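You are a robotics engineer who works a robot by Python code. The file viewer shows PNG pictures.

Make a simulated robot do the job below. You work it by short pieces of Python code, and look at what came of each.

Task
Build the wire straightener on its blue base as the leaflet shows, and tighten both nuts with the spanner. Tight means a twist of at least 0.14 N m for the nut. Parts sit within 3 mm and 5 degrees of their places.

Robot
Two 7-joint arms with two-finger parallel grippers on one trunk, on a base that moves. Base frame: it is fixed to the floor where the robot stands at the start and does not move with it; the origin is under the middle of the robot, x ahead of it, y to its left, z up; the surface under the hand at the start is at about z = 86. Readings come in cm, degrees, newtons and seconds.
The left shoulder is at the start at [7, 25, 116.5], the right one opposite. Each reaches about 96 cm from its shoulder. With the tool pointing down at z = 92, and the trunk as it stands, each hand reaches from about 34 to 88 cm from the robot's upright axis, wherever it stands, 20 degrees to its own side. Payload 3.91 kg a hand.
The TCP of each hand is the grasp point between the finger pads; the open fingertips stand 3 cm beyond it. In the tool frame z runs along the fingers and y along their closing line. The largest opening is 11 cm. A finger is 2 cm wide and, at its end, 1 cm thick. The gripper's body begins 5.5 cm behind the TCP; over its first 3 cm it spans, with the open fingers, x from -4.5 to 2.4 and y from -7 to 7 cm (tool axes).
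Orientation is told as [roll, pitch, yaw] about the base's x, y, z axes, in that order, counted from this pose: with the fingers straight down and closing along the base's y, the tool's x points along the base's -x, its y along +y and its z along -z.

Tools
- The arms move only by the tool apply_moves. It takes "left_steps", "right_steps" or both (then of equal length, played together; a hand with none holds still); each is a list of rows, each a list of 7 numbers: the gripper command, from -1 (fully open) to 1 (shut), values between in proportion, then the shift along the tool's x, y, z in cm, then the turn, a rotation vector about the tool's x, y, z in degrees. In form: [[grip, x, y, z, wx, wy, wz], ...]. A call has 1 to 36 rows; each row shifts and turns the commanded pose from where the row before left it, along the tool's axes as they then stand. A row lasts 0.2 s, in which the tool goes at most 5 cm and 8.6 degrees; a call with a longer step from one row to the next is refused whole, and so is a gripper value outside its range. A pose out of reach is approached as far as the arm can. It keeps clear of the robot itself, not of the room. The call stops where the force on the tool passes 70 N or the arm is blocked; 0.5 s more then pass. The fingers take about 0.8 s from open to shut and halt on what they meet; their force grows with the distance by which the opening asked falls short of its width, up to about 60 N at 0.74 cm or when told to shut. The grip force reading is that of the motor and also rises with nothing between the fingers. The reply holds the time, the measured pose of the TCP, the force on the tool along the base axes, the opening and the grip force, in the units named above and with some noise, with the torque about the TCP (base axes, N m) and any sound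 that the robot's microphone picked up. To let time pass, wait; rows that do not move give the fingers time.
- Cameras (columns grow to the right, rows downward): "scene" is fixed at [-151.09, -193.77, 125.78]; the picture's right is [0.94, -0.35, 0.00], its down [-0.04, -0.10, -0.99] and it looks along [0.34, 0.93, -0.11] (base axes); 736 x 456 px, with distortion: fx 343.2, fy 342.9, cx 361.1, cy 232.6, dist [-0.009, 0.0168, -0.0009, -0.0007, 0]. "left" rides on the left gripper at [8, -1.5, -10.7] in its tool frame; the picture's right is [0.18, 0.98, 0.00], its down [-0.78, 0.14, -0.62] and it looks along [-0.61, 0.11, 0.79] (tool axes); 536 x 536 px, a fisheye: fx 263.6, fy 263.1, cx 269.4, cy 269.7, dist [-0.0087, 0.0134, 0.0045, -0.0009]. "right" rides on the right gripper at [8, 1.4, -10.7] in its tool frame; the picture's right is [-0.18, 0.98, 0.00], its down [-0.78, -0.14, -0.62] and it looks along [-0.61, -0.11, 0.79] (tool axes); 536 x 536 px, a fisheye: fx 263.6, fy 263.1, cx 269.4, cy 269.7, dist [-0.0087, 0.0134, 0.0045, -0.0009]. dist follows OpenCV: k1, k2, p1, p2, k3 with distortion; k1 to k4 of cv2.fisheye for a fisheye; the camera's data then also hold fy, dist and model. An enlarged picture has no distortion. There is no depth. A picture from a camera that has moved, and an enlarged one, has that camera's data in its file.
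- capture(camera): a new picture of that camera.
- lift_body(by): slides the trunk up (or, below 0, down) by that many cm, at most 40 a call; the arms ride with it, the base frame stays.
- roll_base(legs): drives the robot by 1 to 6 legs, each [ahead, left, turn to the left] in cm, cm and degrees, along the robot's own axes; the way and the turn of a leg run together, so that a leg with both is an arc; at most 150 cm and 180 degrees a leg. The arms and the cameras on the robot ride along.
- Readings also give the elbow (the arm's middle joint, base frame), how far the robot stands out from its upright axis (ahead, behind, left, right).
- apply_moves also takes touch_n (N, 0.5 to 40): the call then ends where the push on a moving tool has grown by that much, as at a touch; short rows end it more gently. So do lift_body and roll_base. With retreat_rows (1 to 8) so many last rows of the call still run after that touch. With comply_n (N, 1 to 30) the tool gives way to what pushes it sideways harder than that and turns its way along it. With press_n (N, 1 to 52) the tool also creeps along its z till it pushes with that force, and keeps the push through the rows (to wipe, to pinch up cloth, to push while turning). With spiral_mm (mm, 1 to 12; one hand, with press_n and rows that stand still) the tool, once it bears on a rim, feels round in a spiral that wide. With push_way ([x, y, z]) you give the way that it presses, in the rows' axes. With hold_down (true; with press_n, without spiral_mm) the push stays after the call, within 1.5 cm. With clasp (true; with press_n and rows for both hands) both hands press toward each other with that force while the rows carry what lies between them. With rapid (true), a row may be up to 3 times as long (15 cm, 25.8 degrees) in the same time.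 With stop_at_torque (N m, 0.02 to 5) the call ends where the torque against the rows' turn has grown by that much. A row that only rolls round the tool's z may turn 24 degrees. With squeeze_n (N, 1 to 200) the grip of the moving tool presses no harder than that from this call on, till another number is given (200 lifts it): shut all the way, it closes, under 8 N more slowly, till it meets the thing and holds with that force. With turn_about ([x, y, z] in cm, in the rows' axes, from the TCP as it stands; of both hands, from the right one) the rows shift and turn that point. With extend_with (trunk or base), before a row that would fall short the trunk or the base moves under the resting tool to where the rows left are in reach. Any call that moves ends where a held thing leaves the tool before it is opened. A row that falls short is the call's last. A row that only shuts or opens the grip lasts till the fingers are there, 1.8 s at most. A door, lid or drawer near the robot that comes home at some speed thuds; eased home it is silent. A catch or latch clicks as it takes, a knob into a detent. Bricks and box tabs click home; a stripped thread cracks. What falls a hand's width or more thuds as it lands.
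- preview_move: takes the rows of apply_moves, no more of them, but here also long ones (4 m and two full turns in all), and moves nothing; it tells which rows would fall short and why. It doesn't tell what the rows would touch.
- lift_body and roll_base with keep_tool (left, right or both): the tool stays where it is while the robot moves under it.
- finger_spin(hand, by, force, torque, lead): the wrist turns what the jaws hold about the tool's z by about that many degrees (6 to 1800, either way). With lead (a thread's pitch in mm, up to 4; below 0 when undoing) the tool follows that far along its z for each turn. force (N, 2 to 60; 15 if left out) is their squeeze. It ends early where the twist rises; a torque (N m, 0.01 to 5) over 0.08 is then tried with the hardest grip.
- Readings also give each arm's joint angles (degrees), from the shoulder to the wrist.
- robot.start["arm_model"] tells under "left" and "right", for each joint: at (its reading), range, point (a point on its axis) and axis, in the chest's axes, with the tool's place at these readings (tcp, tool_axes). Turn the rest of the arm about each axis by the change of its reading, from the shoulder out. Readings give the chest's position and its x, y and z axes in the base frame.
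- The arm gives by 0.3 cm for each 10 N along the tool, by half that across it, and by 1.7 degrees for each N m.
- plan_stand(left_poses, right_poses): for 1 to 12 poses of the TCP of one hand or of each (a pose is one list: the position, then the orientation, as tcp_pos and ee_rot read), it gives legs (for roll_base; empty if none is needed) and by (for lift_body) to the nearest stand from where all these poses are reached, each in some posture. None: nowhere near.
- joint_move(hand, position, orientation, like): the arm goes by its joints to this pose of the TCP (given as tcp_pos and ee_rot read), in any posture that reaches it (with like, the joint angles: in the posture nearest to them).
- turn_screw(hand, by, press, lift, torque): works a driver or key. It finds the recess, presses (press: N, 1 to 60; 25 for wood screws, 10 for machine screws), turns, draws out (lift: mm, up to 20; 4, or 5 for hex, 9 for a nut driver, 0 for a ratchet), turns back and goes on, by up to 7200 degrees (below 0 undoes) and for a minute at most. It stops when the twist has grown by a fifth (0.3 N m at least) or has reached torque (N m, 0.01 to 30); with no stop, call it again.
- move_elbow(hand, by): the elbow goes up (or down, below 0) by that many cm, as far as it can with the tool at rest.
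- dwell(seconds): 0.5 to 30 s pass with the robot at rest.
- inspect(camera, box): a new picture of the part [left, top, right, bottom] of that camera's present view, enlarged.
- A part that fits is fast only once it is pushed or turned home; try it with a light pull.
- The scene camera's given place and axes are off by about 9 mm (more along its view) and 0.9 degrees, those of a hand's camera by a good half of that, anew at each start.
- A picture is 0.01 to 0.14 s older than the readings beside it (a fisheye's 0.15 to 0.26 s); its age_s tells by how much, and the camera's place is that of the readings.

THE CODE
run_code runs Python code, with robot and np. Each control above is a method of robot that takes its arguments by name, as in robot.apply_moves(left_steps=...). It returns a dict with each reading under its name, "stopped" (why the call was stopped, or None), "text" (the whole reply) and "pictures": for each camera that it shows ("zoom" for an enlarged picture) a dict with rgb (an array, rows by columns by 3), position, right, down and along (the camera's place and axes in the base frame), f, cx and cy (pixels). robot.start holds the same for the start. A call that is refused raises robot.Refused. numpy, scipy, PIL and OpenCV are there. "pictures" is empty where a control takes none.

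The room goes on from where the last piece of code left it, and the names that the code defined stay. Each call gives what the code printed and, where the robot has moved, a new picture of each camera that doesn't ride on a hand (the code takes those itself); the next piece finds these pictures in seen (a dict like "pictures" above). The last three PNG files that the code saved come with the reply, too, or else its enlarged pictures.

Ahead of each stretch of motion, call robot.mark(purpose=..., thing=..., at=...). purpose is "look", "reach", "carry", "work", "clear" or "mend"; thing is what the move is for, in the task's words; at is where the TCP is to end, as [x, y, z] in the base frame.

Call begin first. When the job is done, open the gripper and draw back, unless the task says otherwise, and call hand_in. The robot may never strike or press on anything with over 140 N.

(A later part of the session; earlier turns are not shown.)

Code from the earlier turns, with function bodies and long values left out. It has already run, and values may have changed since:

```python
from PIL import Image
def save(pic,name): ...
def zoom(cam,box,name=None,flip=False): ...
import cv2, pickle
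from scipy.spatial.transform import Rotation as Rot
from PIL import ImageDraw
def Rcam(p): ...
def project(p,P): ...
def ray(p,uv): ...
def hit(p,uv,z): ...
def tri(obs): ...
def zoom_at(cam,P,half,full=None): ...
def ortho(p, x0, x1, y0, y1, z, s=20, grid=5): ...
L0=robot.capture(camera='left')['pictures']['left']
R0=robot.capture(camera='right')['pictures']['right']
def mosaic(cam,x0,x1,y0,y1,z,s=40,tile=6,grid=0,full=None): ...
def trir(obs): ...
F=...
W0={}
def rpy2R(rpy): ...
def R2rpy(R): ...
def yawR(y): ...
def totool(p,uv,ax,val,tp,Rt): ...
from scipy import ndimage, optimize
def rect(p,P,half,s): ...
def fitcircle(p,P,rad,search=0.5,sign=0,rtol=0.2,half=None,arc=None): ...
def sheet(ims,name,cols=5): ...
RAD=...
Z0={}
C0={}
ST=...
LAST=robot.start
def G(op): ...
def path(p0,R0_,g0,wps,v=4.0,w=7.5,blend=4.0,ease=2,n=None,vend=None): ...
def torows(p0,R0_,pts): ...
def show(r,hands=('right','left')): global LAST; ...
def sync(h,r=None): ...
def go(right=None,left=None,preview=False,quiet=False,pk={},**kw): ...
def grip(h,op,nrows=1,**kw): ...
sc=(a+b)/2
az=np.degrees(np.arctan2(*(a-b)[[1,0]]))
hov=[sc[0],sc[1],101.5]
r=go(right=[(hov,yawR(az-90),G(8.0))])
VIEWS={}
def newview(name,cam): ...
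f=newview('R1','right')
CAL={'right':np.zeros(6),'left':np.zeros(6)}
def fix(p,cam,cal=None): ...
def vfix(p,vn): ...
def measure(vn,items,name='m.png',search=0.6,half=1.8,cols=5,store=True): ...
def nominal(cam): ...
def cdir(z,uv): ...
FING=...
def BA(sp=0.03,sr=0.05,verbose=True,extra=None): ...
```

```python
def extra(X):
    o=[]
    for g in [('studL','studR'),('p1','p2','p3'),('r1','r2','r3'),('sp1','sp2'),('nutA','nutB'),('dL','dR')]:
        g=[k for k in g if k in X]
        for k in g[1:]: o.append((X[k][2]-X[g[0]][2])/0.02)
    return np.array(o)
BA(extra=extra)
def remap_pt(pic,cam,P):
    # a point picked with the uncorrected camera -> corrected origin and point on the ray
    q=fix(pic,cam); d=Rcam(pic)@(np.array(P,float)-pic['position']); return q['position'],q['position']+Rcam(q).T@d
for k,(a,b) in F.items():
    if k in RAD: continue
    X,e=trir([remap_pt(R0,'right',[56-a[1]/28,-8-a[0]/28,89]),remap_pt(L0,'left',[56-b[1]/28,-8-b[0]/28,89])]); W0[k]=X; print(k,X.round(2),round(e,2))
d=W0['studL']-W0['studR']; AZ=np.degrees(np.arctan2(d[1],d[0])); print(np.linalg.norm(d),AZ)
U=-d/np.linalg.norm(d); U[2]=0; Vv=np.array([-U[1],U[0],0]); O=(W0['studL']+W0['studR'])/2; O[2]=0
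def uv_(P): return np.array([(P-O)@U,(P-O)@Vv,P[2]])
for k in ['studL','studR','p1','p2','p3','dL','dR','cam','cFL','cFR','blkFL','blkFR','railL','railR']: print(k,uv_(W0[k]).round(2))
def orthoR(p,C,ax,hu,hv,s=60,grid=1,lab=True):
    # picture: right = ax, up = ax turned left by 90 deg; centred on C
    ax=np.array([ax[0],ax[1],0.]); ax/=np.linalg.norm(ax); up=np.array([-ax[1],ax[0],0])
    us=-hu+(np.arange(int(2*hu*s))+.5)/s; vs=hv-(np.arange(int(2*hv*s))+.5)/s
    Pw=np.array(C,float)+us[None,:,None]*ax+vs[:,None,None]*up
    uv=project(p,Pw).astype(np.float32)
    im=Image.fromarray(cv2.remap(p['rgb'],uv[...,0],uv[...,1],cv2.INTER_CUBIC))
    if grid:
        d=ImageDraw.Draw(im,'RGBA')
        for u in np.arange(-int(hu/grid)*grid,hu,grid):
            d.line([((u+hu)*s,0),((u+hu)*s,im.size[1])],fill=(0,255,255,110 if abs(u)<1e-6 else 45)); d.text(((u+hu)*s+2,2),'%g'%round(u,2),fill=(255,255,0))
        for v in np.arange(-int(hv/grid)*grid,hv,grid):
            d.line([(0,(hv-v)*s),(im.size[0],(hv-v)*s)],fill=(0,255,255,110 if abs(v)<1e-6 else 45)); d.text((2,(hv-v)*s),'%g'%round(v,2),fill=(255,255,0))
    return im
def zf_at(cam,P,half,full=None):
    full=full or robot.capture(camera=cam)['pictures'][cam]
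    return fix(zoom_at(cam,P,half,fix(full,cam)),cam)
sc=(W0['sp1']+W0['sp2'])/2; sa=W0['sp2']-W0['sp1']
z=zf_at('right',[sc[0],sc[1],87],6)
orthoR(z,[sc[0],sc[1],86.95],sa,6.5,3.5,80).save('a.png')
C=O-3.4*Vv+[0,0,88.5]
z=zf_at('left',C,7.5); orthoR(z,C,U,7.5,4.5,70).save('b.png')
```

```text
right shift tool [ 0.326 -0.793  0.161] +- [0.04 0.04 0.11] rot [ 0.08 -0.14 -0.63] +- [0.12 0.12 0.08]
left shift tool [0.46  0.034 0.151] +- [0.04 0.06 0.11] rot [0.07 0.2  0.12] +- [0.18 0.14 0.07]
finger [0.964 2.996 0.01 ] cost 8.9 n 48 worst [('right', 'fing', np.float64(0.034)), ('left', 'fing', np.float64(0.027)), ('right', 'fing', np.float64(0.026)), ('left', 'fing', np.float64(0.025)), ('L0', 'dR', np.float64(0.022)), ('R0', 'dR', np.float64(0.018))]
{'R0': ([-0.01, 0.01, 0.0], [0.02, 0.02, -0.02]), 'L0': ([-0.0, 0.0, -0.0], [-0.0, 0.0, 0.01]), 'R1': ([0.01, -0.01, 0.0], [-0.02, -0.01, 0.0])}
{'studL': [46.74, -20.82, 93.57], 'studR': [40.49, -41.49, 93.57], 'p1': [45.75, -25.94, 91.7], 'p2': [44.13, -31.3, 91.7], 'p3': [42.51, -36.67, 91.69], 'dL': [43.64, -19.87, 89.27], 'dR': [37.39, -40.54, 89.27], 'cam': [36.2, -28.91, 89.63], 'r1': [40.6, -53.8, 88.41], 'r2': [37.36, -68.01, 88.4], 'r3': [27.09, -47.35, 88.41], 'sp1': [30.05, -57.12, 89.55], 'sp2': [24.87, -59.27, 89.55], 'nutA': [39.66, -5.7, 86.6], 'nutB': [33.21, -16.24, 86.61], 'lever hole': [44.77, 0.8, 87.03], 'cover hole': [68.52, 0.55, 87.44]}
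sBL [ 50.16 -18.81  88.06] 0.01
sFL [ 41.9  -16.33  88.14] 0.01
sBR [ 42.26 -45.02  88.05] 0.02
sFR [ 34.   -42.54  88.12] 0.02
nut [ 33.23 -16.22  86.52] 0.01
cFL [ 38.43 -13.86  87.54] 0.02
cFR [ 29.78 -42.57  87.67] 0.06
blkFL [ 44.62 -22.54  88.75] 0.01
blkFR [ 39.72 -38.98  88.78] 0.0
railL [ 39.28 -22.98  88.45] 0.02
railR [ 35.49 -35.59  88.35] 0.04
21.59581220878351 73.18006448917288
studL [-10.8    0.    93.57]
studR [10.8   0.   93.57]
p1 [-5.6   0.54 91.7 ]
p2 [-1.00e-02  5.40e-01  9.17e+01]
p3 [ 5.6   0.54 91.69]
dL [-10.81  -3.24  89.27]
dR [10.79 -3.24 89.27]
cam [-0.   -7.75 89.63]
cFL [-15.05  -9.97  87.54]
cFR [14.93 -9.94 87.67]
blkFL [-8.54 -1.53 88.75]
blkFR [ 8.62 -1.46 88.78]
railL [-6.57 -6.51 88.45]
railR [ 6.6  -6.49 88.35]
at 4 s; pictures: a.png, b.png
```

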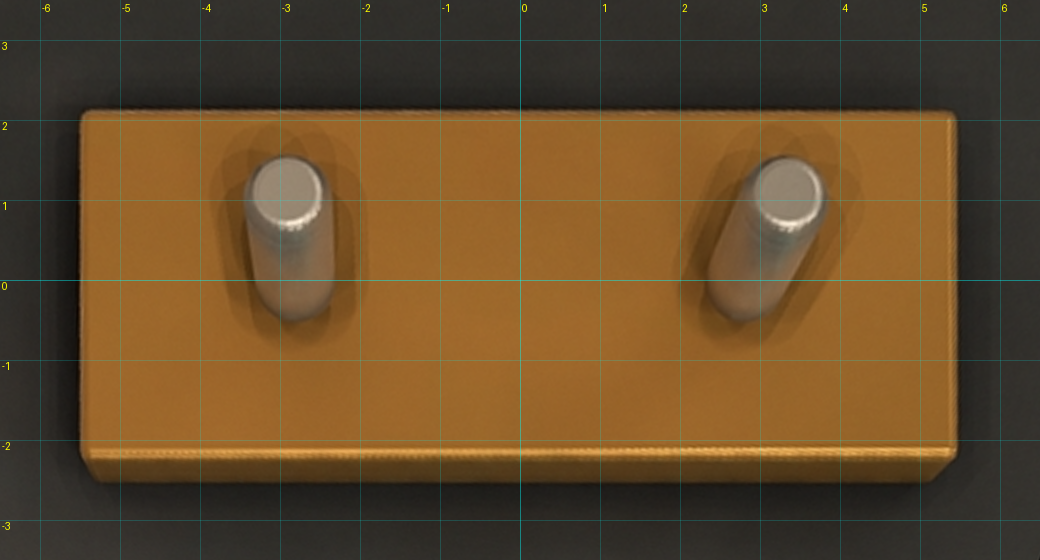

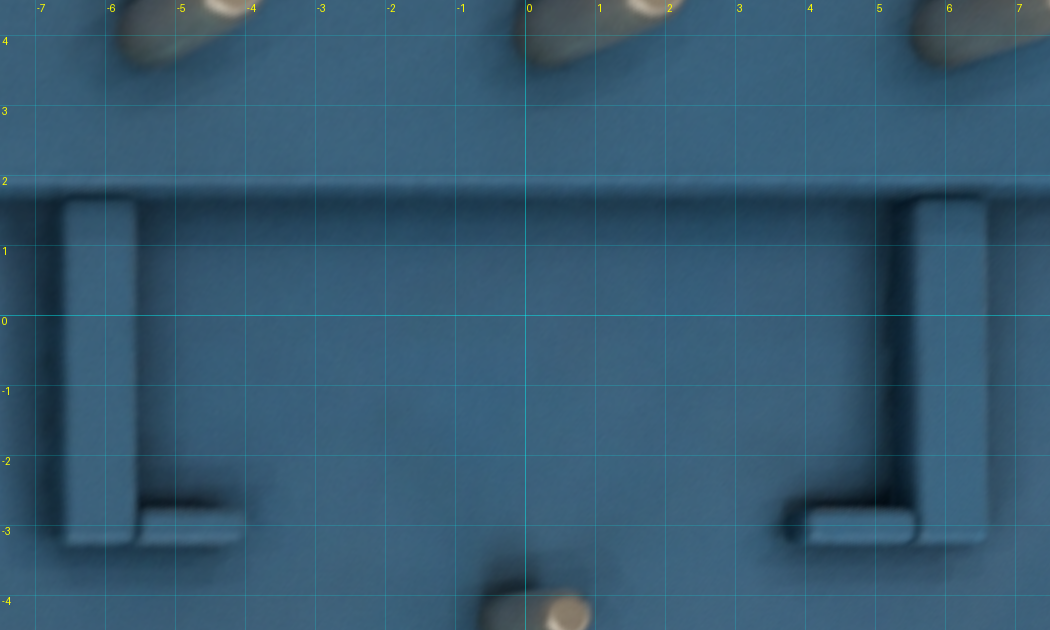

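```python
def camtcp(cam,full=None):
    full=full or robot.capture(camera=cam)['pictures'][cam]
    pm,Rm=nominal(cam); U_,_,Vt=np.linalg.svd(Rcam(full)); Rt=(U_@Vt).T@Rm
    return full['position']-Rt@pm,Rt
def csync(h,pr=True,full=None):
    p,R=camtcp(h,full)
    if pr: print('camtcp',p.round(3),R2rpy(R).round(2),'err vs cmd',(p-ST[h]['p']).round(3),np.degrees(Rot.from_matrix(R@ST[h]['R'].T).as_rotvec()).round(2))
    ST[h]['p']=p; ST[h]['R']=R
csync('right')
az=np.degrees(np.arctan2(*(W0['sp1']-W0['sp2'])[[1,0]])); print(az)
tgt=np.array([sc[0],sc[1],90.4])
go(right=[(tgt+[0,0,5],yawR(az-90)),(tgt,yawR(az-90))],pk=dict(v=3,blend=2))
f=newview('R2','right'); csync('right',full=f)
measure('R2',['sp1','sp2','r1','r2','r3'],search=0.3); save(f,'a.png')
```

```text
camtcp [ 28.017 -56.496 101.428] [ -0.15   0.26 -67.67] err vs cmd [-0.148  0.202 -0.072] [0.18 0.24 0.15]
22.52697196640776
stopped: None t 5.2
right pos [27.65, -58.24, 90.34] rot [0.1, 0.1, -67.7] F [0.6, -1.0, -0.3] T [0.02, 0.02, 0.03] open 8.01 gf 0.0 
   q [36.4, 118.6, -68.6, 124.7, 94.5, -54.0, 77.1] elbow [-2.89, -61.05, 131.5] cmd [ 27.46 -58.19  90.4 ] [  0.    0.  -67.5]
camtcp [ 27.61  -58.139  90.542] [ 1.800e-01  3.000e-02 -6.753e+01] err vs cmd [0.151 0.055 0.142] [ 0.09 -0.15 -0.06]
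sp1 [ 30.343 -56.838  89.545] d [0.29 0.28] r 0.423
sp2 [ 24.62  -59.389  89.545] d [-0.25 -0.12] r 0.277
r1 [ 40.784 -53.917  88.408] d [ 0.18 -0.12] r 0.541
r2 [ 37.099 -68.239  88.404] d [-0.26 -0.23] r 0.465
r3 [ 27.233 -47.467  88.409] d [ 0.14 -0.12] r 0.539
at 5 s; pictures: scene, m.png, a.png
```

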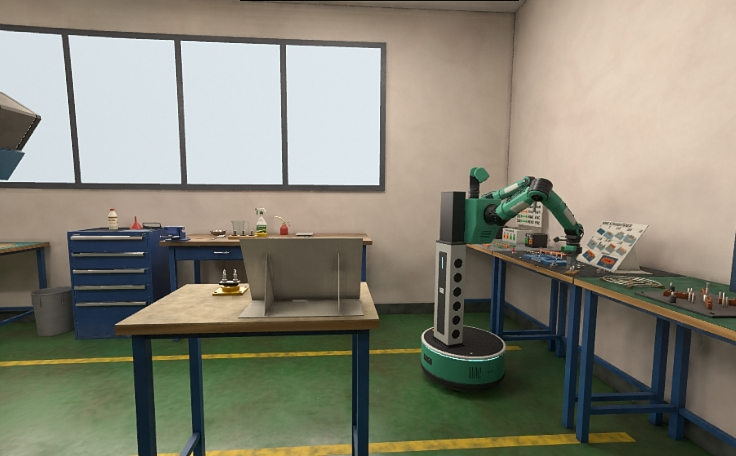

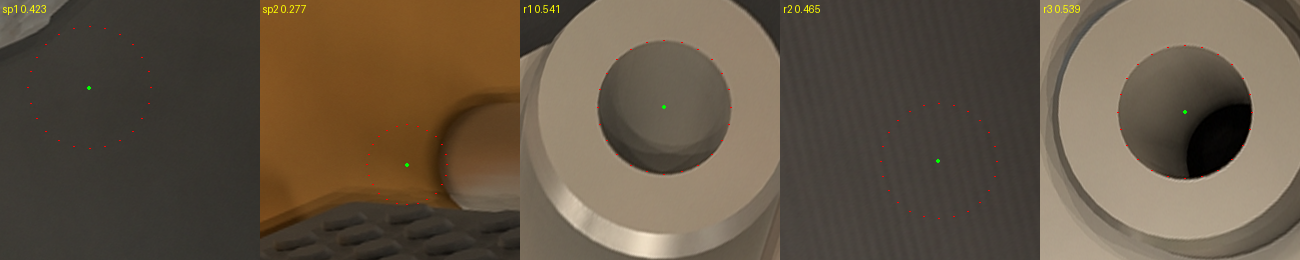

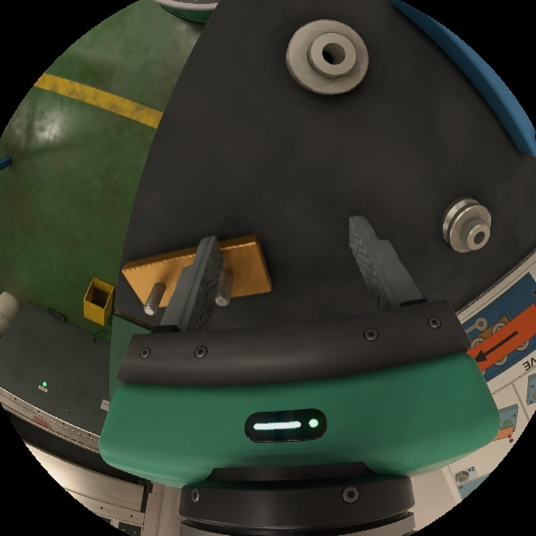

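```python
print(LAST['text'])
for k in ['sp1','sp2','r2']: VIEWS['R2']['obs'].pop(k)
zoom('right',[110,190,300,345],'a.png')
zoom('scene',[545,235,600,280],'b.png')
f=robot.capture(camera='right')['pictures']['right']
orthoR(fix(f,'right'),[sc[0],sc[1],86.95],sa,16,9,30).save('c.png')
```

```text
clock: 5.2
left_tcp_pos: [49.82, -4.82, 120.21]
left_ee_rot: [0.1, 0.2, 0.1]
left_wrist_force: [0.1, 0.3, -0.5]
left_ft_torque: [-0.01, 0.01, 0.03]
left_opening: 11.02
left_grasp_force: 0.1
left_joint angles: [102.4, 9.4, -70.3, 91.6, -76.3, 110.9, -93.1]
left_elbow: [45.8, 29.72, 125.86]
right_tcp_pos: [27.65, -58.24, 90.34]
right_ee_rot: [0.1, 0.1, -67.7]
right_wrist_force: [0.6, -1.0, -0.3]
right_ft_torque: [0.02, 0.02, 0.03]
right_opening: 8.01
right_grasp_force: 0.0
right_joint angles: [36.4, 118.6, -68.6, 124.7, 94.5, -54.0, 77.1]
right_elbow: [-2.89, -61.05, 131.5]
right joints allow a turn about the tool's z of: [90.0, -250.0]
trunk travel left (down, up): [-60.0, 34.0]
robot x, y, heading: [-0.19, 0.06, 0.0]
stands out: [54.7, 29.0, 36.6, 68.4]
chest position: [0.22, -0.17, 116.48]
chest axes: [[1.0, 0.0, -0.0026], [0.0, 1.0, 0.002], [0.0026, -0.002, 1.0]]
at 5 s; pictures: a.png, b.png, c.png
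```

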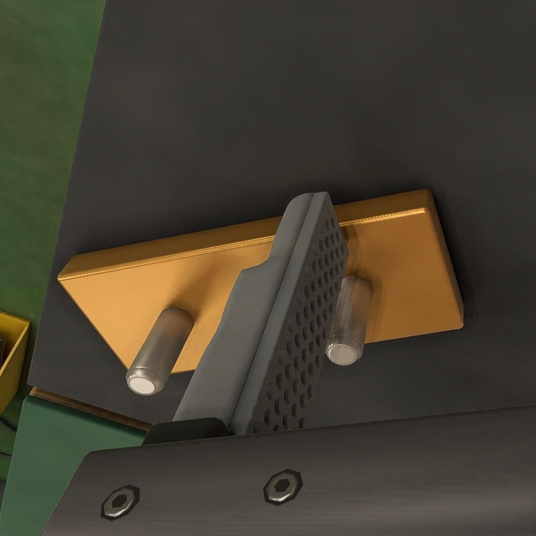

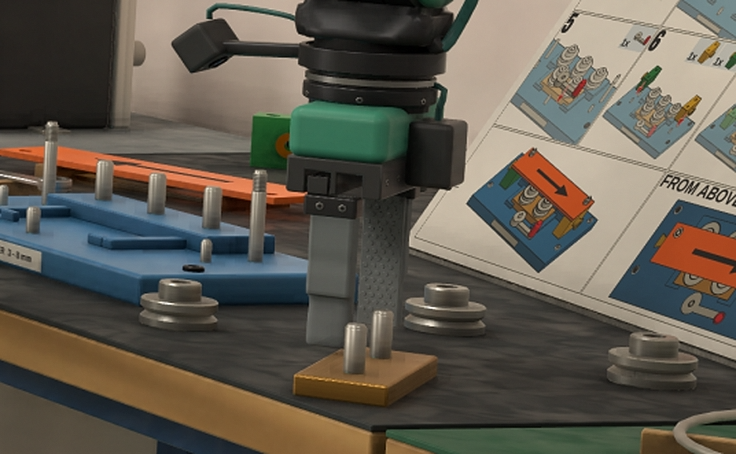

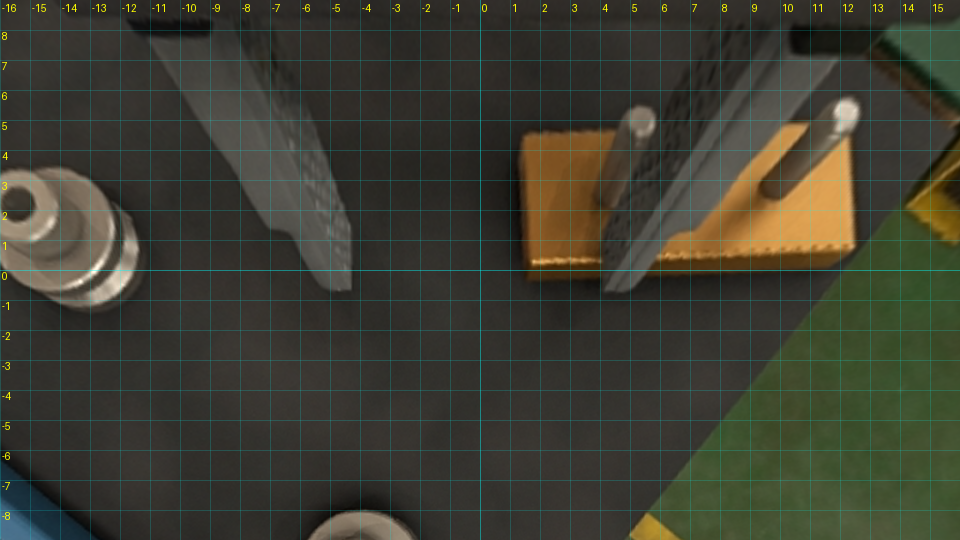

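```python
for q in path(np.array([28.017,-56.496,101.428]),rpy2R([-.15,.26,-67.67]),G(8),[(tgt+[0,0,5],yawR(az-90)),(tgt,yawR(az-90))],v=3,blend=2): print(q[0].round(2),R2rpy(q[1]).round(1),round(q[2],2))
sa_=sa/np.linalg.norm(sa); up_=np.array([-sa_[1],sa_[0],0])
ff=fix(f,'right')
for k,(a,b) in dict(sq1=(5.35,4.95),sq2=(12.2,5.2)).items():
    P=np.array([sc[0],sc[1],86.95])+a*sa_+b*up_; W0[k]=hit(ff,project(ff,P),89.55); RAD[k]=.37
BA(extra=extra)
for k,(a,b) in dict(sq1=(5.35,4.95),sq2=(12.2,5.2)).items():
    P=np.array([sc[0],sc[1],86.95])+a*sa_+b*up_; W0[k]=hit(fix(f,'right'),project(ff,P),W0['sp1'][2])
m=measure('R2',['sq1','sq2'],search=0.3); print(np.linalg.norm(m['sq1']-m['sq2']))
```

```text
[ 27.95 -56.69 100.75] [ -0.1   0.2 -67.6] -0.45
[ 27.77 -57.26  98.72] [ -0.1   0.1 -67.6] -0.45
[ 27.54 -57.95  96.01] [ -0.    0.  -67.5] -0.45
[ 27.46 -58.19  93.22] [  0.    0.  -67.5] -0.45
[ 27.46 -58.19  91.11] [  0.    0.  -67.5] -0.45
[ 27.46 -58.19  90.4 ] [  0.    0.  -67.5] -0.45
right shift tool [ 0.419 -0.788  0.11 ] +- [0.03 0.04 0.1 ] rot [-0.11 -0.12 -0.63] +- [0.11 0.11 0.08]
left shift tool [0.536 0.042 0.099] +- [0.04 0.06 0.1 ] rot [-0.05  0.13  0.07] +- [0.17 0.13 0.06]
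finger [0.971 2.997 0.038] cost 13.5 n 50 worst [('right', 'fing', np.float64(0.033)), ('left', 'fing', np.float64(0.029)), ('left', 'fing', np.float64(0.027)), ('right', 'fing', np.float64(0.025)), ('L0', 'dR', np.float64(0.024)), ('R0', 'dR', np.float64(0.019))]
{'R0': ([-0.01, 0.0, 0.0], [0.01, 0.02, -0.01]), 'L0': ([-0.0, 0.0, -0.0], [-0.01, -0.0, 0.01]), 'R1': ([0.05, -0.04, -0.0], [-0.03, -0.05, -0.0]), 'R2': ([-0.03, 0.03, -0.0], [0.02, 0.02, 0.0])}
{'studL': [46.75, -20.85, 93.66], 'studR': [40.5, -41.51, 93.66], 'p1': [45.76, -25.97, 91.79], 'p2': [44.15, -31.33, 91.8], 'p3': [42.53, -36.69, 91.79], 'dL': [43.66, -19.9, 89.36], 'dR': [37.42, -40.58, 89.36], 'cam': [36.22, -28.95, 89.7], 'r1': [40.63, -53.81, 88.55], 'r2': [37.4, -68.01, 88.55], 'r3': [27.15, -47.39, 88.55], 'sp1': [30.1, -57.13, 89.65], 'sp2': [24.92, -59.28, 89.65], 'nutA': [39.69, -5.74, 86.66], 'nutB': [33.25, -16.28, 86.66], 'lever hole': [44.79, 0.75, 87.1], 'cover hole': [68.52, 0.5, 87.6]}
sq1 [ 24.546 -62.173  89.65 ] d [ 0.04 -0.09] r 0.379
sq2 [ 19.474 -64.526  89.65 ] d [ 0.05 -0.11] r 0.310
5.591547393513024
at 5 s; pictures: m.png
```

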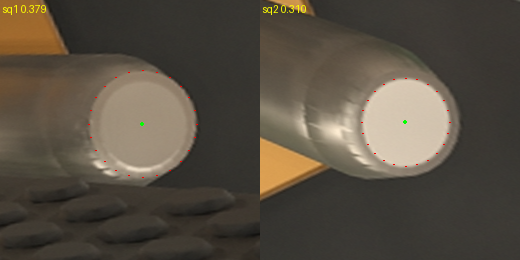

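```python
W0.update(m); sc=(m['sq1']+m['sq2'])/2; az=np.degrees(np.arctan2(*(m['sq1']-m['sq2'])[[1,0]])); print(sc,az)
robot.mark(purpose='mend',thing='slider with two pins',at=[float(sc[0]),float(sc[1]),90.4])
p=ST['right']['p']
go(right=[([p[0],p[1],94.8],ST['right']['R']),([sc[0],sc[1],94.8],yawR(az-90))],pk=dict(v=2.5,blend=1.2))
f=newview('R3','right'); csync('right',full=f)
m=measure('R3',['sq1','sq2','r2'],search=0.3); save(f,'a.png')
```

```text
[ 22.00976475 -63.34964306  89.64962547] 24.883722142861913
stopped: None t 7.0
right pos [21.97, -63.74, 94.83] rot [0.0, -0.2, -65.5] F [0.3, 0.9, -0.5] T [-0.03, -0.02, -0.02] open 8.01 gf 0.0 
   q [42.3, 129.0, -74.7, 121.5, 103.8, -55.4, 57.9] elbow [-8.68, -56.97, 134.44] cmd [ 22.01 -63.35  94.8 ] [  0.    0.  -65.1]
camtcp [ 21.999 -63.61   94.698] [ 4.000e-02 -1.300e-01 -6.549e+01] err vs cmd [-0.011 -0.26  -0.102] [-0.11 -0.09 -0.37]
sq1 [ 24.301 -62.351  89.65 ] d [-0.24 -0.18] r 0.392
sq2 [ 19.252 -64.712  89.65 ] d [-0.22 -0.19] r 0.383
r2 [ 37.626 -67.888  88.548] d [0.22 0.12] r 0.430
at 7 s; pictures: scene, m.png, a.png
```

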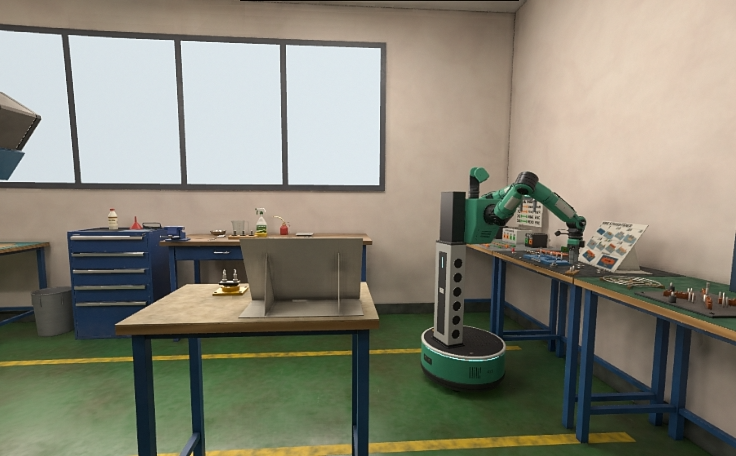

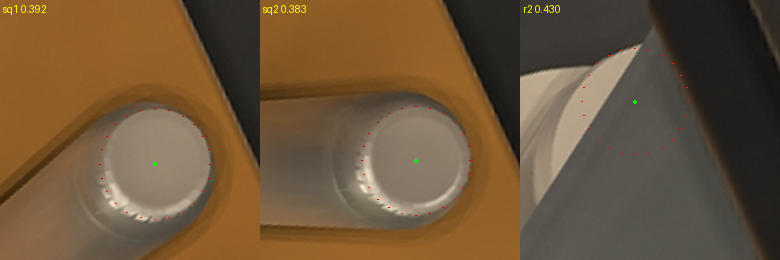

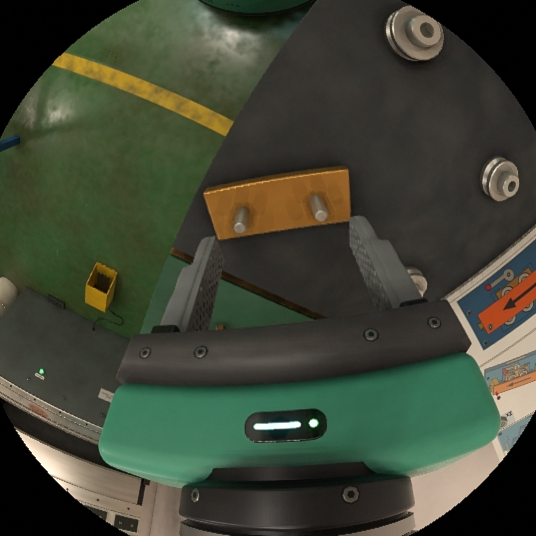

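```python
VIEWS['R3']['obs'].pop('r2')
r=robot.dwell(seconds=0.5); show(r,('right',))
f=newview('R3b','right'); print(f['age_s']); csync('right',full=f)
m=measure('R3b',['sq1','sq2','r1','r3'],search=0.4)
```

```text
stopped: None t 7.5
right pos [21.98, -63.73, 94.84] rot [0.0, -0.3, -65.5] F [0.4, 0.0, 0.1] T [0.01, -0.02, 0.02] open 8.01 gf 0.0 
   q [42.3, 129.0, -74.7, 121.5, 103.7, -55.5, 58.0] elbow [-8.47, -57.32, 134.57] cmd [ 22.   -63.61  94.7 ] [  0.   -0.1 -65.5]
0.215
camtcp [ 22.011 -63.602  94.715] [-2.00e-02 -1.80e-01 -6.55e+01] err vs cmd [0.012 0.008 0.018] [-0.06  0.04 -0.01]
sq1 [ 24.497 -62.12   89.65 ] d [-0.05  0.05] r 0.393
sq2 [ 19.45  -64.485  89.65 ] d [-0.02  0.04] r 0.384
r1 [ 40.568 -53.859  88.55 ] d [-0.06 -0.05] r 0.534
r3 [ 27.137 -47.477  88.549] d [-0.01 -0.09] r 0.535
at 7 s; pictures: scene, m.png
```

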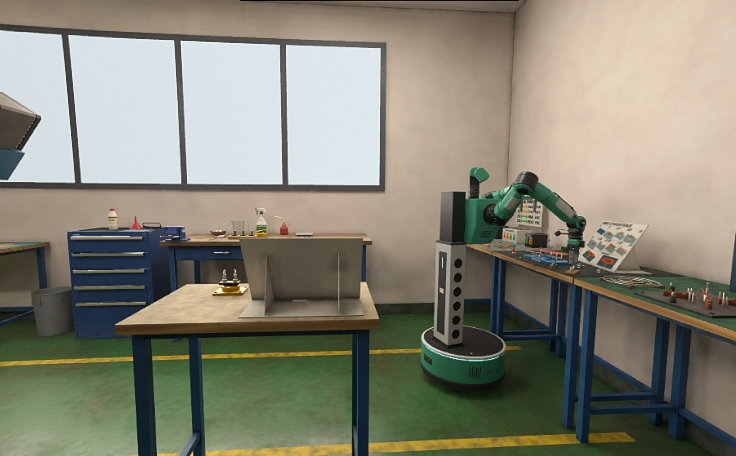

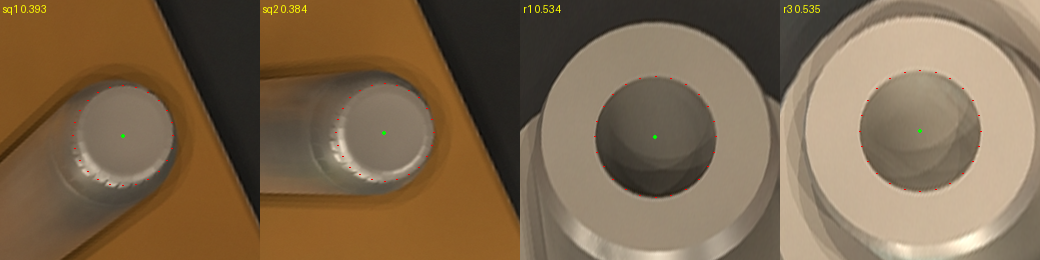

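```python
VIEWS.pop('R3'); VIEWS['R1']['w']=8; VIEWS['R2']['w']=8
import inspect as _i
def BA(sp=0.025,sr=0.05,verbose=True,extra=None,showk=None):
    extra=extra or globals()['extra']
    cnt={}
    for V in VIEWS.values():
        for k in V['obs']: cnt[k]=cnt.get(k,0)+1
    ks=[k for k in cnt if cnt[k]>=2]; vs=[v for v in VIEWS if any(k in ks for k in VIEWS[v]['obs'])]
    x0=np.r_[CAL['right'],CAL['left'],[1.0,3.0,0.0],np.concatenate([VIEWS[v].get('dv',np.zeros(6)) for v in vs]),np.concatenate([W0[k] for k in ks])]
    base={}
    for v in vs:
        U_,_,Vt=np.linalg.svd(Rcam(VIEWS[v]['full'])); kk=[k for k in VIEWS[v]['obs'] if k in ks]
        base[v]=(U_@Vt,VIEWS[v]['full']['position'],kk,np.array([ks.index(k) for k in kk]),np.array([VIEWS[v]['obs'][k] for k in kk]))
    NOM={c:nominal(c) for c in CAL}
    def res(x,det=False):
        cal={'right':x[:6],'left':x[6:12]}; fw,fz,fy=x[12:15]; dv=x[15:15+6*len(vs)].reshape(-1,6); XX=x[15+6*len(vs):].reshape(-1,3); X=dict(zip(ks,XX))
        RC={c:Rot.from_rotvec(cal[c][3:]).as_matrix() for c in cal}; RV=Rot.from_rotvec(dv[:,3:]).as_matrix()
        out=[];D=[]
        for i,v in enumerate(vs):
            V=VIEWS[v]; c=cal[V['cam']]; Rc,pc,kk,ix,ds=base[v]
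            Rw=RV[i]@Rc.T@RC[V['cam']]; o=pc+Rc.T@c[:3]+dv[i,:3]
            q=(XX[ix]-o)@Rw; L=np.linalg.norm(q,axis=1)[:,None]; e=np.cross(q/L,ds); out.append((e*L/(0.012+0.0004*L)).ravel())
            if det: D+=[(v,k,float(a)) for k,a in zip(kk,np.linalg.norm(e*L,axis=1))]
            w=V.get('w',1); out.append(dv[i,:3]/sp/w); out.append(dv[i,3:]/np.radians(sr)/w)
        for cam,d,(sx,sy,op) in FING:
            pm,Rm=NOM[cam]; c=cal[cam]; Rw=Rm.T@RC[cam]; o=pm+Rm.T@c[:3]
            q=Rw.T@(np.array([sx*fw,sy*(op/2+fy),fz])-o); L=np.linalg.norm(q); e=np.cross(q/L,d); out.append(e*L/0.025)
            if det: D.append((cam,'fing',float(np.linalg.norm(e)*L)))
        for c in cal.values(): out.append(c[:3]/0.45); out.append(c[3:]/np.radians(0.45))
        out.append([(fw-1)/0.1,(fz-3)/0.05,fy/0.08]); out.append(extra(X))
        return (D,X,dv) if det else np.concatenate(out)
    s=optimize.least_squares(res,x0,loss='soft_l1',f_scale=2.0,x_scale='jac',max_nfev=25)
    D,X,dv=res(s.x,True); CAL['right']=s.x[:6].copy(); CAL['left']=s.x[6:12].copy(); W0.update({k:v.copy() for k,v in X.items()})
    sd=np.sqrt(np.diag(np.linalg.pinv(s.jac.T@s.jac)))
    for i,v in enumerate(vs): VIEWS[v]['dv']=dv[i].copy()
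    global U,Vv,O,AZ
    d=W0['studL']-W0['studR']; AZ=np.degrees(np.arctan2(d[1],d[0])); U=-d/np.linalg.norm(d); U[2]=0; Vv=np.array([-U[1],U[0],0]); O=(W0['studL']+W0['studR'])/2; O[2]=0
    if verbose:
        for j,c in enumerate(('right','left')):
            pm,Rm=nominal(c); print(c,'shift tool',(Rm.T@CAL[c][:3]).round(3),'+-',sd[6*j:6*j+3].round(2),'rot',np.degrees(CAL[c][3:]).round(2),'+-',np.degrees(sd[6*j+3:6*j+6]).round(2))
        print('finger',s.x[12:15].round(3),'cost',round(s.cost,1),'n',len(D),'AZ',round(AZ,2),'worst',[(a,b,round(c,3)) for a,b,c in sorted(D,key=lambda t:-t[2])[:5]])
        print({v:(dv[i,:3].round(2).tolist(),np.degrees(dv[i,3:]).round(2).tolist()) for i,v in enumerate(vs[-3:],len(vs)-len(vs[-3:]))})
        print({k:X[k].round(2).tolist() for k in (showk or ks) if k in X})
BA()
_path=path
def path(p0,R0_,g0,wps,settle=0,n=None,**k):
    pts=_path(p0,R0_,g0,wps,n=None if n is None else n-settle,**k); return pts+[pts[-1]]*settle
sc=(W0['sq1']+W0['sq2'])/2; az=np.degrees(np.arctan2(*(W0['sq1']-W0['sq2'])[[1,0]])); print(sc,az)
robot.mark(purpose='reach',thing='slider with two pins',at=[float(sc[0]),float(sc[1]),90.4])
go(right=[([sc[0],sc[1],90.4],yawR(az-90))],pk=dict(v=2.0,settle=1))
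f=newview('R4','right'); csync('right',full=f); save(f,'a.png')
```

```text
right shift tool [ 0.394 -0.785  0.14 ] +- [0.04 0.05 0.12] rot [-0.09 -0.13 -0.69] +- [0.13 0.11 0.07]
left shift tool [0.51  0.026 0.135] +- [0.04 0.06 0.12] rot [-0.04  0.2   0.07] +- [0.19 0.13 0.06]
finger [0.969 2.997 0.025] cost 8.8 n 56 AZ 73.23 worst [('left', 'fing', 0.03), ('left', 'fing', 0.029), ('right', 'fing', 0.026), ('L0', 'dR', 0.024), ('right', 'fing', 0.021)]
{'R1': ([0.12, -0.09, -0.03], [0.0, 0.03, 0.04]), 'R2': ([-0.02, 0.0, -0.05], [0.06, 0.05, -0.03]), 'R3b': ([-0.0, 0.0, 0.01], [0.01, -0.0, -0.0])}
{'studL': [46.79, -20.85, 93.56], 'studR': [40.55, -41.54, 93.56], 'p1': [45.8, -25.98, 91.69], 'p2': [44.19, -31.34, 91.69], 'p3': [42.57, -36.71, 91.69], 'dL': [43.7, -19.9, 89.24], 'dR': [37.46, -40.6, 89.24], 'cam': [36.25, -28.96, 89.6], 'r1': [40.69, -53.86, 88.41], 'r2': [37.47, -68.09, 88.41], 'r3': [27.18, -47.43, 88.41], 'sp1': [30.14, -57.18, 89.59], 'sp2': [24.96, -59.34, 89.59], 'nutA': [39.71, -5.72, 86.53], 'nutB': [33.26, -16.29, 86.53], 'lever hole': [44.81, 0.79, 86.95], 'cover hole': [68.59, 0.56, 87.46], 'sq1': [24.52, -62.15, 89.57], 'sq2': [19.45, -64.53, 89.56]}
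[ 21.98352965 -63.3426281   89.56861064] 25.149749018061755
stopped: None t 9.0
right pos [22.06, -63.16, 90.4] rot [-0.2, 0.0, -64.5] F [-0.3, -0.2, 0.2] T [-0.01, 0.0, -0.01] open 8.01 gf 0.0 
   q [40.6, 125.1, -78.8, 121.3, 99.0, -50.2, 60.4] elbow [-6.57, -58.99, 132.93] cmd [ 21.98 -63.34  90.4 ] [  0.    0.  -64.9]
camtcp [ 21.996 -63.064  90.41 ] [ -0.08   0.08 -64.43] err vs cmd [0.012 0.278 0.01 ] [0.04 0.11 0.42]
at 9 s; pictures: scene, a.png
```

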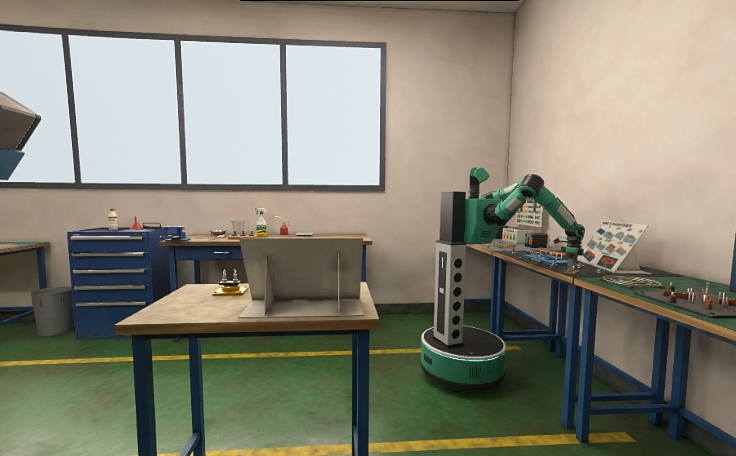

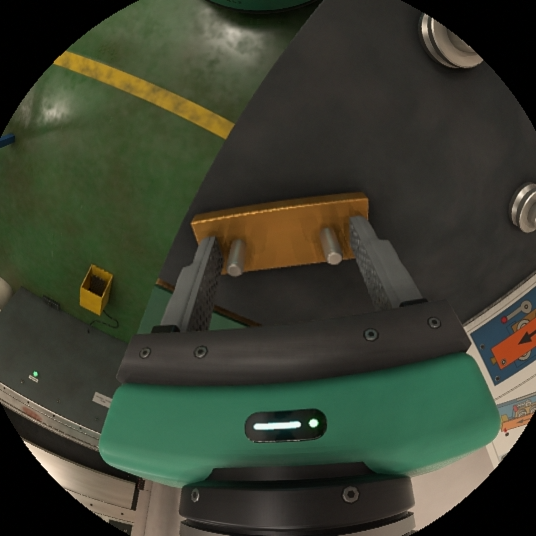

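```python
grip('right',None,squeeze_n=40)
f=newview('R5','right'); csync('right',full=f); save(f,'a.png')
for k in('sq1','sq2'): W0['h'+k]=W0[k].copy(); RAD['h'+k]=.38
m=measure('R5',['hsq1','hsq2'],search=0.3,store=False)
z=zf_at('right',[sc[0],sc[1],87],6,f)
c=(m['hsq1']+m['hsq2'])/2
orthoR(z,[c[0],c[1],86.95],m['hsq2']-m['hsq1'],6.5,3.5,80).save('b.png')
```

```text
stopped: None t 10.3
right pos [22.04, -63.16, 90.37] rot [0.1, -0.1, -64.5] F [-0.9, -1.0, 0.5] T [-0.02, -0.16, -0.05] open 6.56 gf 35.0 
   q [40.7, 125.2, -79.0, 121.4, 98.9, -49.8, 60.3] elbow [-6.69, -58.55, 133.05] cmd [ 22.   -63.06  90.41] [ -0.1   0.1 -64.4]
camtcp [ 22.126 -63.131  90.218] [  0.11  -0.08 -64.54] err vs cmd [ 0.13  -0.066 -0.192] [-0.06 -0.24 -0.11]
hsq1 [ 24.669 -62.07   89.574] d [0.15 0.08] r 0.377
hsq2 [ 19.656 -64.404  89.563] d [0.21 0.13] r 0.376
at 10 s; pictures: scene, a.png, m.png, b.png
```

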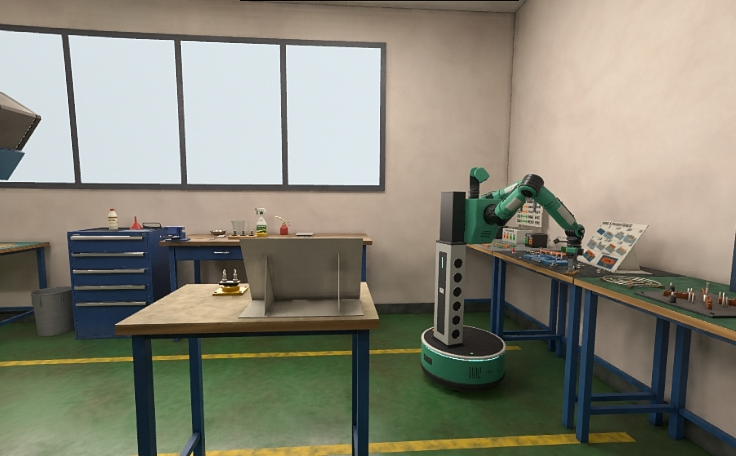

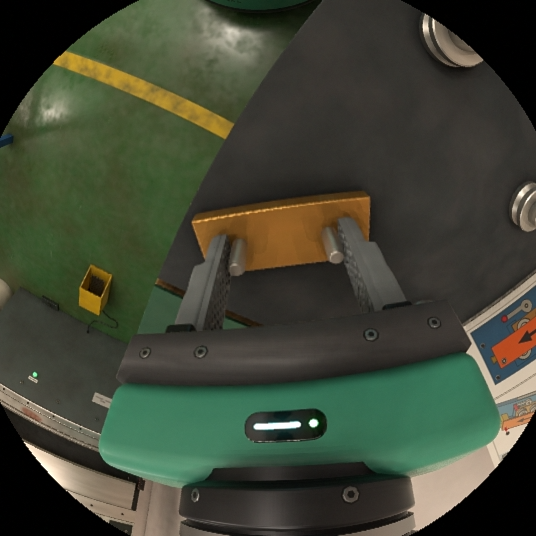

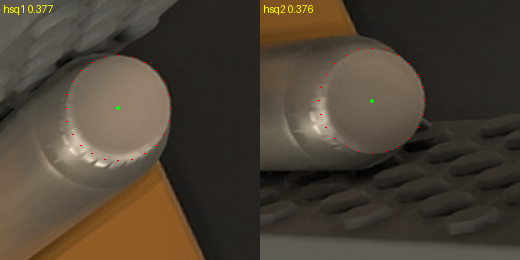

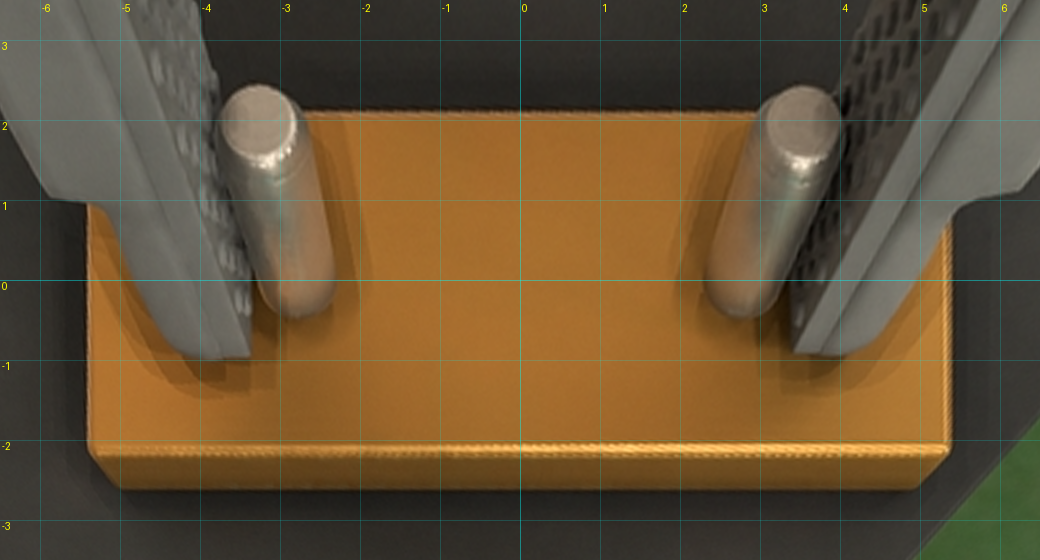

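```python
def mount(cam):
    pm,Rm=nominal(cam); c=CAL[cam]; return pm+Rm.T@c[:3],Rm.T@Rot.from_rotvec(c[3:]).as_matrix()   # origin, cam->tool
def toolpic(z,cam):
    o,Rw=mount(cam); q=dict(z); q.update(position=o,right=Rw[:,0],down=Rw[:,1],along=Rw[:,2]); return q
def intool(zraw,cam,Pw,zt):
    # Pw: world point on the ray in the corrected picture; returns the tool-frame point with tool z = zt
    zf=fix(zraw,cam); uv=project(zf,Pw); return hit(toolpic(zraw,cam),uv,zt)
for zt in(0.7,0.82,0.9):
    a=intool(VIEWS['R5']['z']['hsq1'],'right',m['hsq1'],zt); b=intool(VIEWS['R5']['z']['hsq2'],'right',m['hsq2'],zt); print(zt,a.round(3),b.round(3),np.linalg.norm(a-b).round(3))
a=intool(VIEWS['R5']['z']['hsq1'],'right',m['hsq1'],.82); b=intool(VIEWS['R5']['z']['hsq2'],'right',m['hsq2'],.82)
HC=(a+b)/2; hy=np.degrees(np.arctan2((a-b)[0],(a-b)[1])); print(HC,hy)
def B(u,v,z): return O+u*U+v*Vv+np.array([0,0,z])
Rp=yawR(AZ-90-hy); print('check az',np.degrees(np.arctan2(*(Rp@(a-b))[[1,0]])),AZ)
pk_=B(0,-3.92,0)-Rp@np.array([HC[0],HC[1],0]); print(pk_)
sync('right')
p=ST['right']['p']
wp=[([p[0],p[1],98],ST['right']['R']),([29,-48,102],yawR(-42)),([pk_[0]-1,pk_[1]-1,101],Rp),([pk_[0],pk_[1],94.6],Rp)]
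go(right=wp,preview=True)
robot.mark(purpose='carry',thing='slider with two pins',at=[float(pk_[0]),float(pk_[1]),92.2])
go(right=wp,pk=dict(v=3.5,blend=4,settle=2))
f=newview('R6','right'); csync('right',full=f); save(f,'a.png')
```

```text
0.7 [-0.173  2.76   0.7  ] [-0.124 -2.794  0.7  ] 5.555
0.82 [-0.263  2.783  0.82 ] [-0.214 -2.831  0.82 ] 5.614
0.9 [-0.323  2.798  0.9  ] [-0.274 -2.855  0.9  ] 5.653
[-0.23855588 -0.02393121  0.82      ] -0.5012933159848443
check az 73.23104964773935 73.23104964773934
[ 39.6919754  -29.97233784   0.        ]
15 rows; every row is in reach
stopped: None t 14.2
right pos [39.97, -30.02, 94.77] rot [-0.3, 0.0, -16.5] F [0.4, -0.4, -4.4] T [-0.02, -0.03, 0.0] open 6.56 gf 35.6 
   q [46.8, 65.1, -46.3, 135.6, 80.0, -104.3, 79.1] elbow [21.08, -60.85, 105.18] cmd [ 39.69 -29.97  94.6 ] [  0.    0.  -16.3]
camtcp [ 40.028 -29.907  94.618] [ -0.25  -0.16 -16.52] err vs cmd [0.336 0.066 0.018] [-0.28 -0.08 -0.25]
at 14 s; pictures: scene, a.png
```

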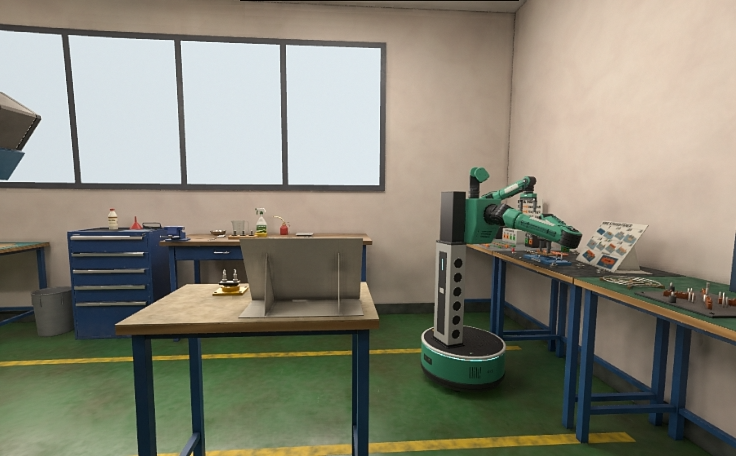

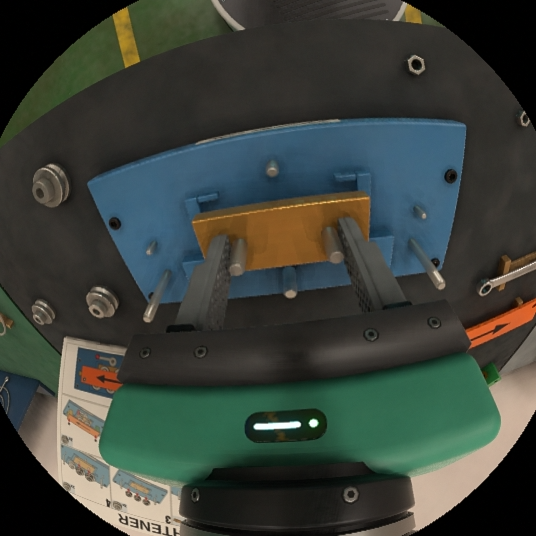

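```python
measure('R6',['studL','studR','p2','dL','dR','cam','nutB','r1','r2','r3'],search=0.4)
VIEWS['R6']['w']=4
for v in('R0','L0','R3b'): VIEWS[v]['w']=3
BA()
def truetcp(vn):
    V=VIEWS[vn]; q=fix(V['full'],V['cam']); dv=V['dv']; o,Rw=mount(V['cam'])
    Rc=Rot.from_rotvec(dv[3:]).as_matrix()@Rcam(q).T; Rt=Rc@Rw.T
    return q['position']+dv[:3]-Rt@o,Rt
def truepic(z,vn):
    V=VIEWS[vn]; q=fix(z,V['cam']); dv=V['dv']; Rc=(Rot.from_rotvec(dv[3:]).as_matrix()@Rcam(q).T).T
    q.update(position=q['position']+dv[:3],right=Rc[0],down=Rc[1],along=Rc[2]); return q
def tzoom(vn,P,half):
    V=VIEWS[vn]; return truepic(zoom_at(V['cam'],P,half,truepic(V['full'],vn)),vn)
p,R=truetcp('R6'); print('true',p.round(3),R2rpy(R).round(2))
held={}
ims=[]
for k,P in(('a',a),('b',b)):
    Pw=p+R@P; z=tzoom('R6',Pw,1.5); Q,r_,I=fitcircle(z,Pw,.38,.25); held[k]=Q; ims.append((k,I)); print(k,uv_(Q).round(3),(R.T@(Q-p)).round(3),r_)
sheet(ims,'b.png')
print('spacing',np.linalg.norm(held['a']-held['b']))
z=tzoom('R6',B(0,-4.5,88.4),7.5); orthoR(z,B(0,-4,88.4),U,7.5,4.5,70).save('c.png')
```

```text
studL [ 46.884 -20.963  93.559] d [ 0.1  -0.12] r 0.295
studR [ 40.664 -41.414  93.557] d [0.11 0.13] r 0.293
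p2 [ 44.32  -31.375  91.691] d [ 0.13 -0.03] r 0.376
dL [ 43.869 -20.012  89.243] d [ 0.17 -0.11] r 0.182
dR [ 37.668 -40.557  89.241] d [0.21 0.05] r 0.177
cam [ 36.454 -28.995  89.596] d [ 0.2  -0.04] r 0.293
nutB [ 33.509 -16.417  86.535] d [ 0.25 -0.13] r 0.432
r1 [ 40.844 -53.674  88.41 ] d [0.15 0.18] r 0.531
r2 [ 37.65  -67.692  88.409] d [0.18 0.4 ] r 0.530
r3 [ 27.445 -47.34   88.41 ] d [0.27 0.09] r 0.532
right shift tool [ 0.422 -0.739  0.154] +- [0.04 0.05 0.13] rot [-0.22 -0.26 -0.68] +- [0.15 0.12 0.09]
left shift tool [0.565 0.066 0.167] +- [0.06 0.07 0.13] rot [-0.25  0.03  0.09] +- [0.22 0.18 0.11]
finger [0.97  2.997 0.026] cost 10.7 n 66 AZ 73.15 worst [('L0', 'dR', 0.026), ('right', 'fing', 0.026), ('left', 'fing', 0.025), ('left', 'fing', 0.025), ('right', 'fing', 0.023)]
{'R2': ([0.02, -0.02, -0.07], [0.05, -0.0, -0.07]), 'R3b': ([0.02, -0.0, 0.03], [0.0, -0.03, -0.05]), 'R6': ([-0.12, 0.04, 0.07], [-0.0, 0.04, -0.01])}
{'studL': [46.91, -20.87, 93.5], 'studR': [40.64, -41.57, 93.5], 'p1': [45.92, -26.01, 91.64], 'p2': [44.3, -31.38, 91.64], 'p3': [42.68, -36.74, 91.63], 'dL': [43.83, -19.93, 89.18], 'dR': [37.56, -40.64, 89.18], 'cam': [36.37, -28.97, 89.51], 'r1': [40.77, -53.91, 88.37], 'r2': [37.52, -68.16, 88.37], 'r3': [27.25, -47.45, 88.37], 'sp1': [30.2, -57.21, 89.54], 'sp2': [25.01, -59.36, 89.54], 'nutA': [39.88, -5.74, 86.43], 'nutB': [33.41, -16.3, 86.43], 'lever hole': [44.99, 0.77, 86.86], 'cover hole': [68.81, 0.51, 87.41], 'sq1': [24.56, -62.19, 89.56], 'sq2': [19.47, -64.56, 89.55]}
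true [ 39.902 -29.867  94.681] [ -0.26  -0.12 -16.53]
a [-2.968 -3.855 93.849] [-0.257  2.796  0.82 ] 0.38133149698799396
b [ 2.656 -3.867 93.874] [-0.213 -2.829  0.82 ] 0.37929497734669176
spacing 5.624433875728717
at 14 s; pictures: m.png, b.png, c.png
```

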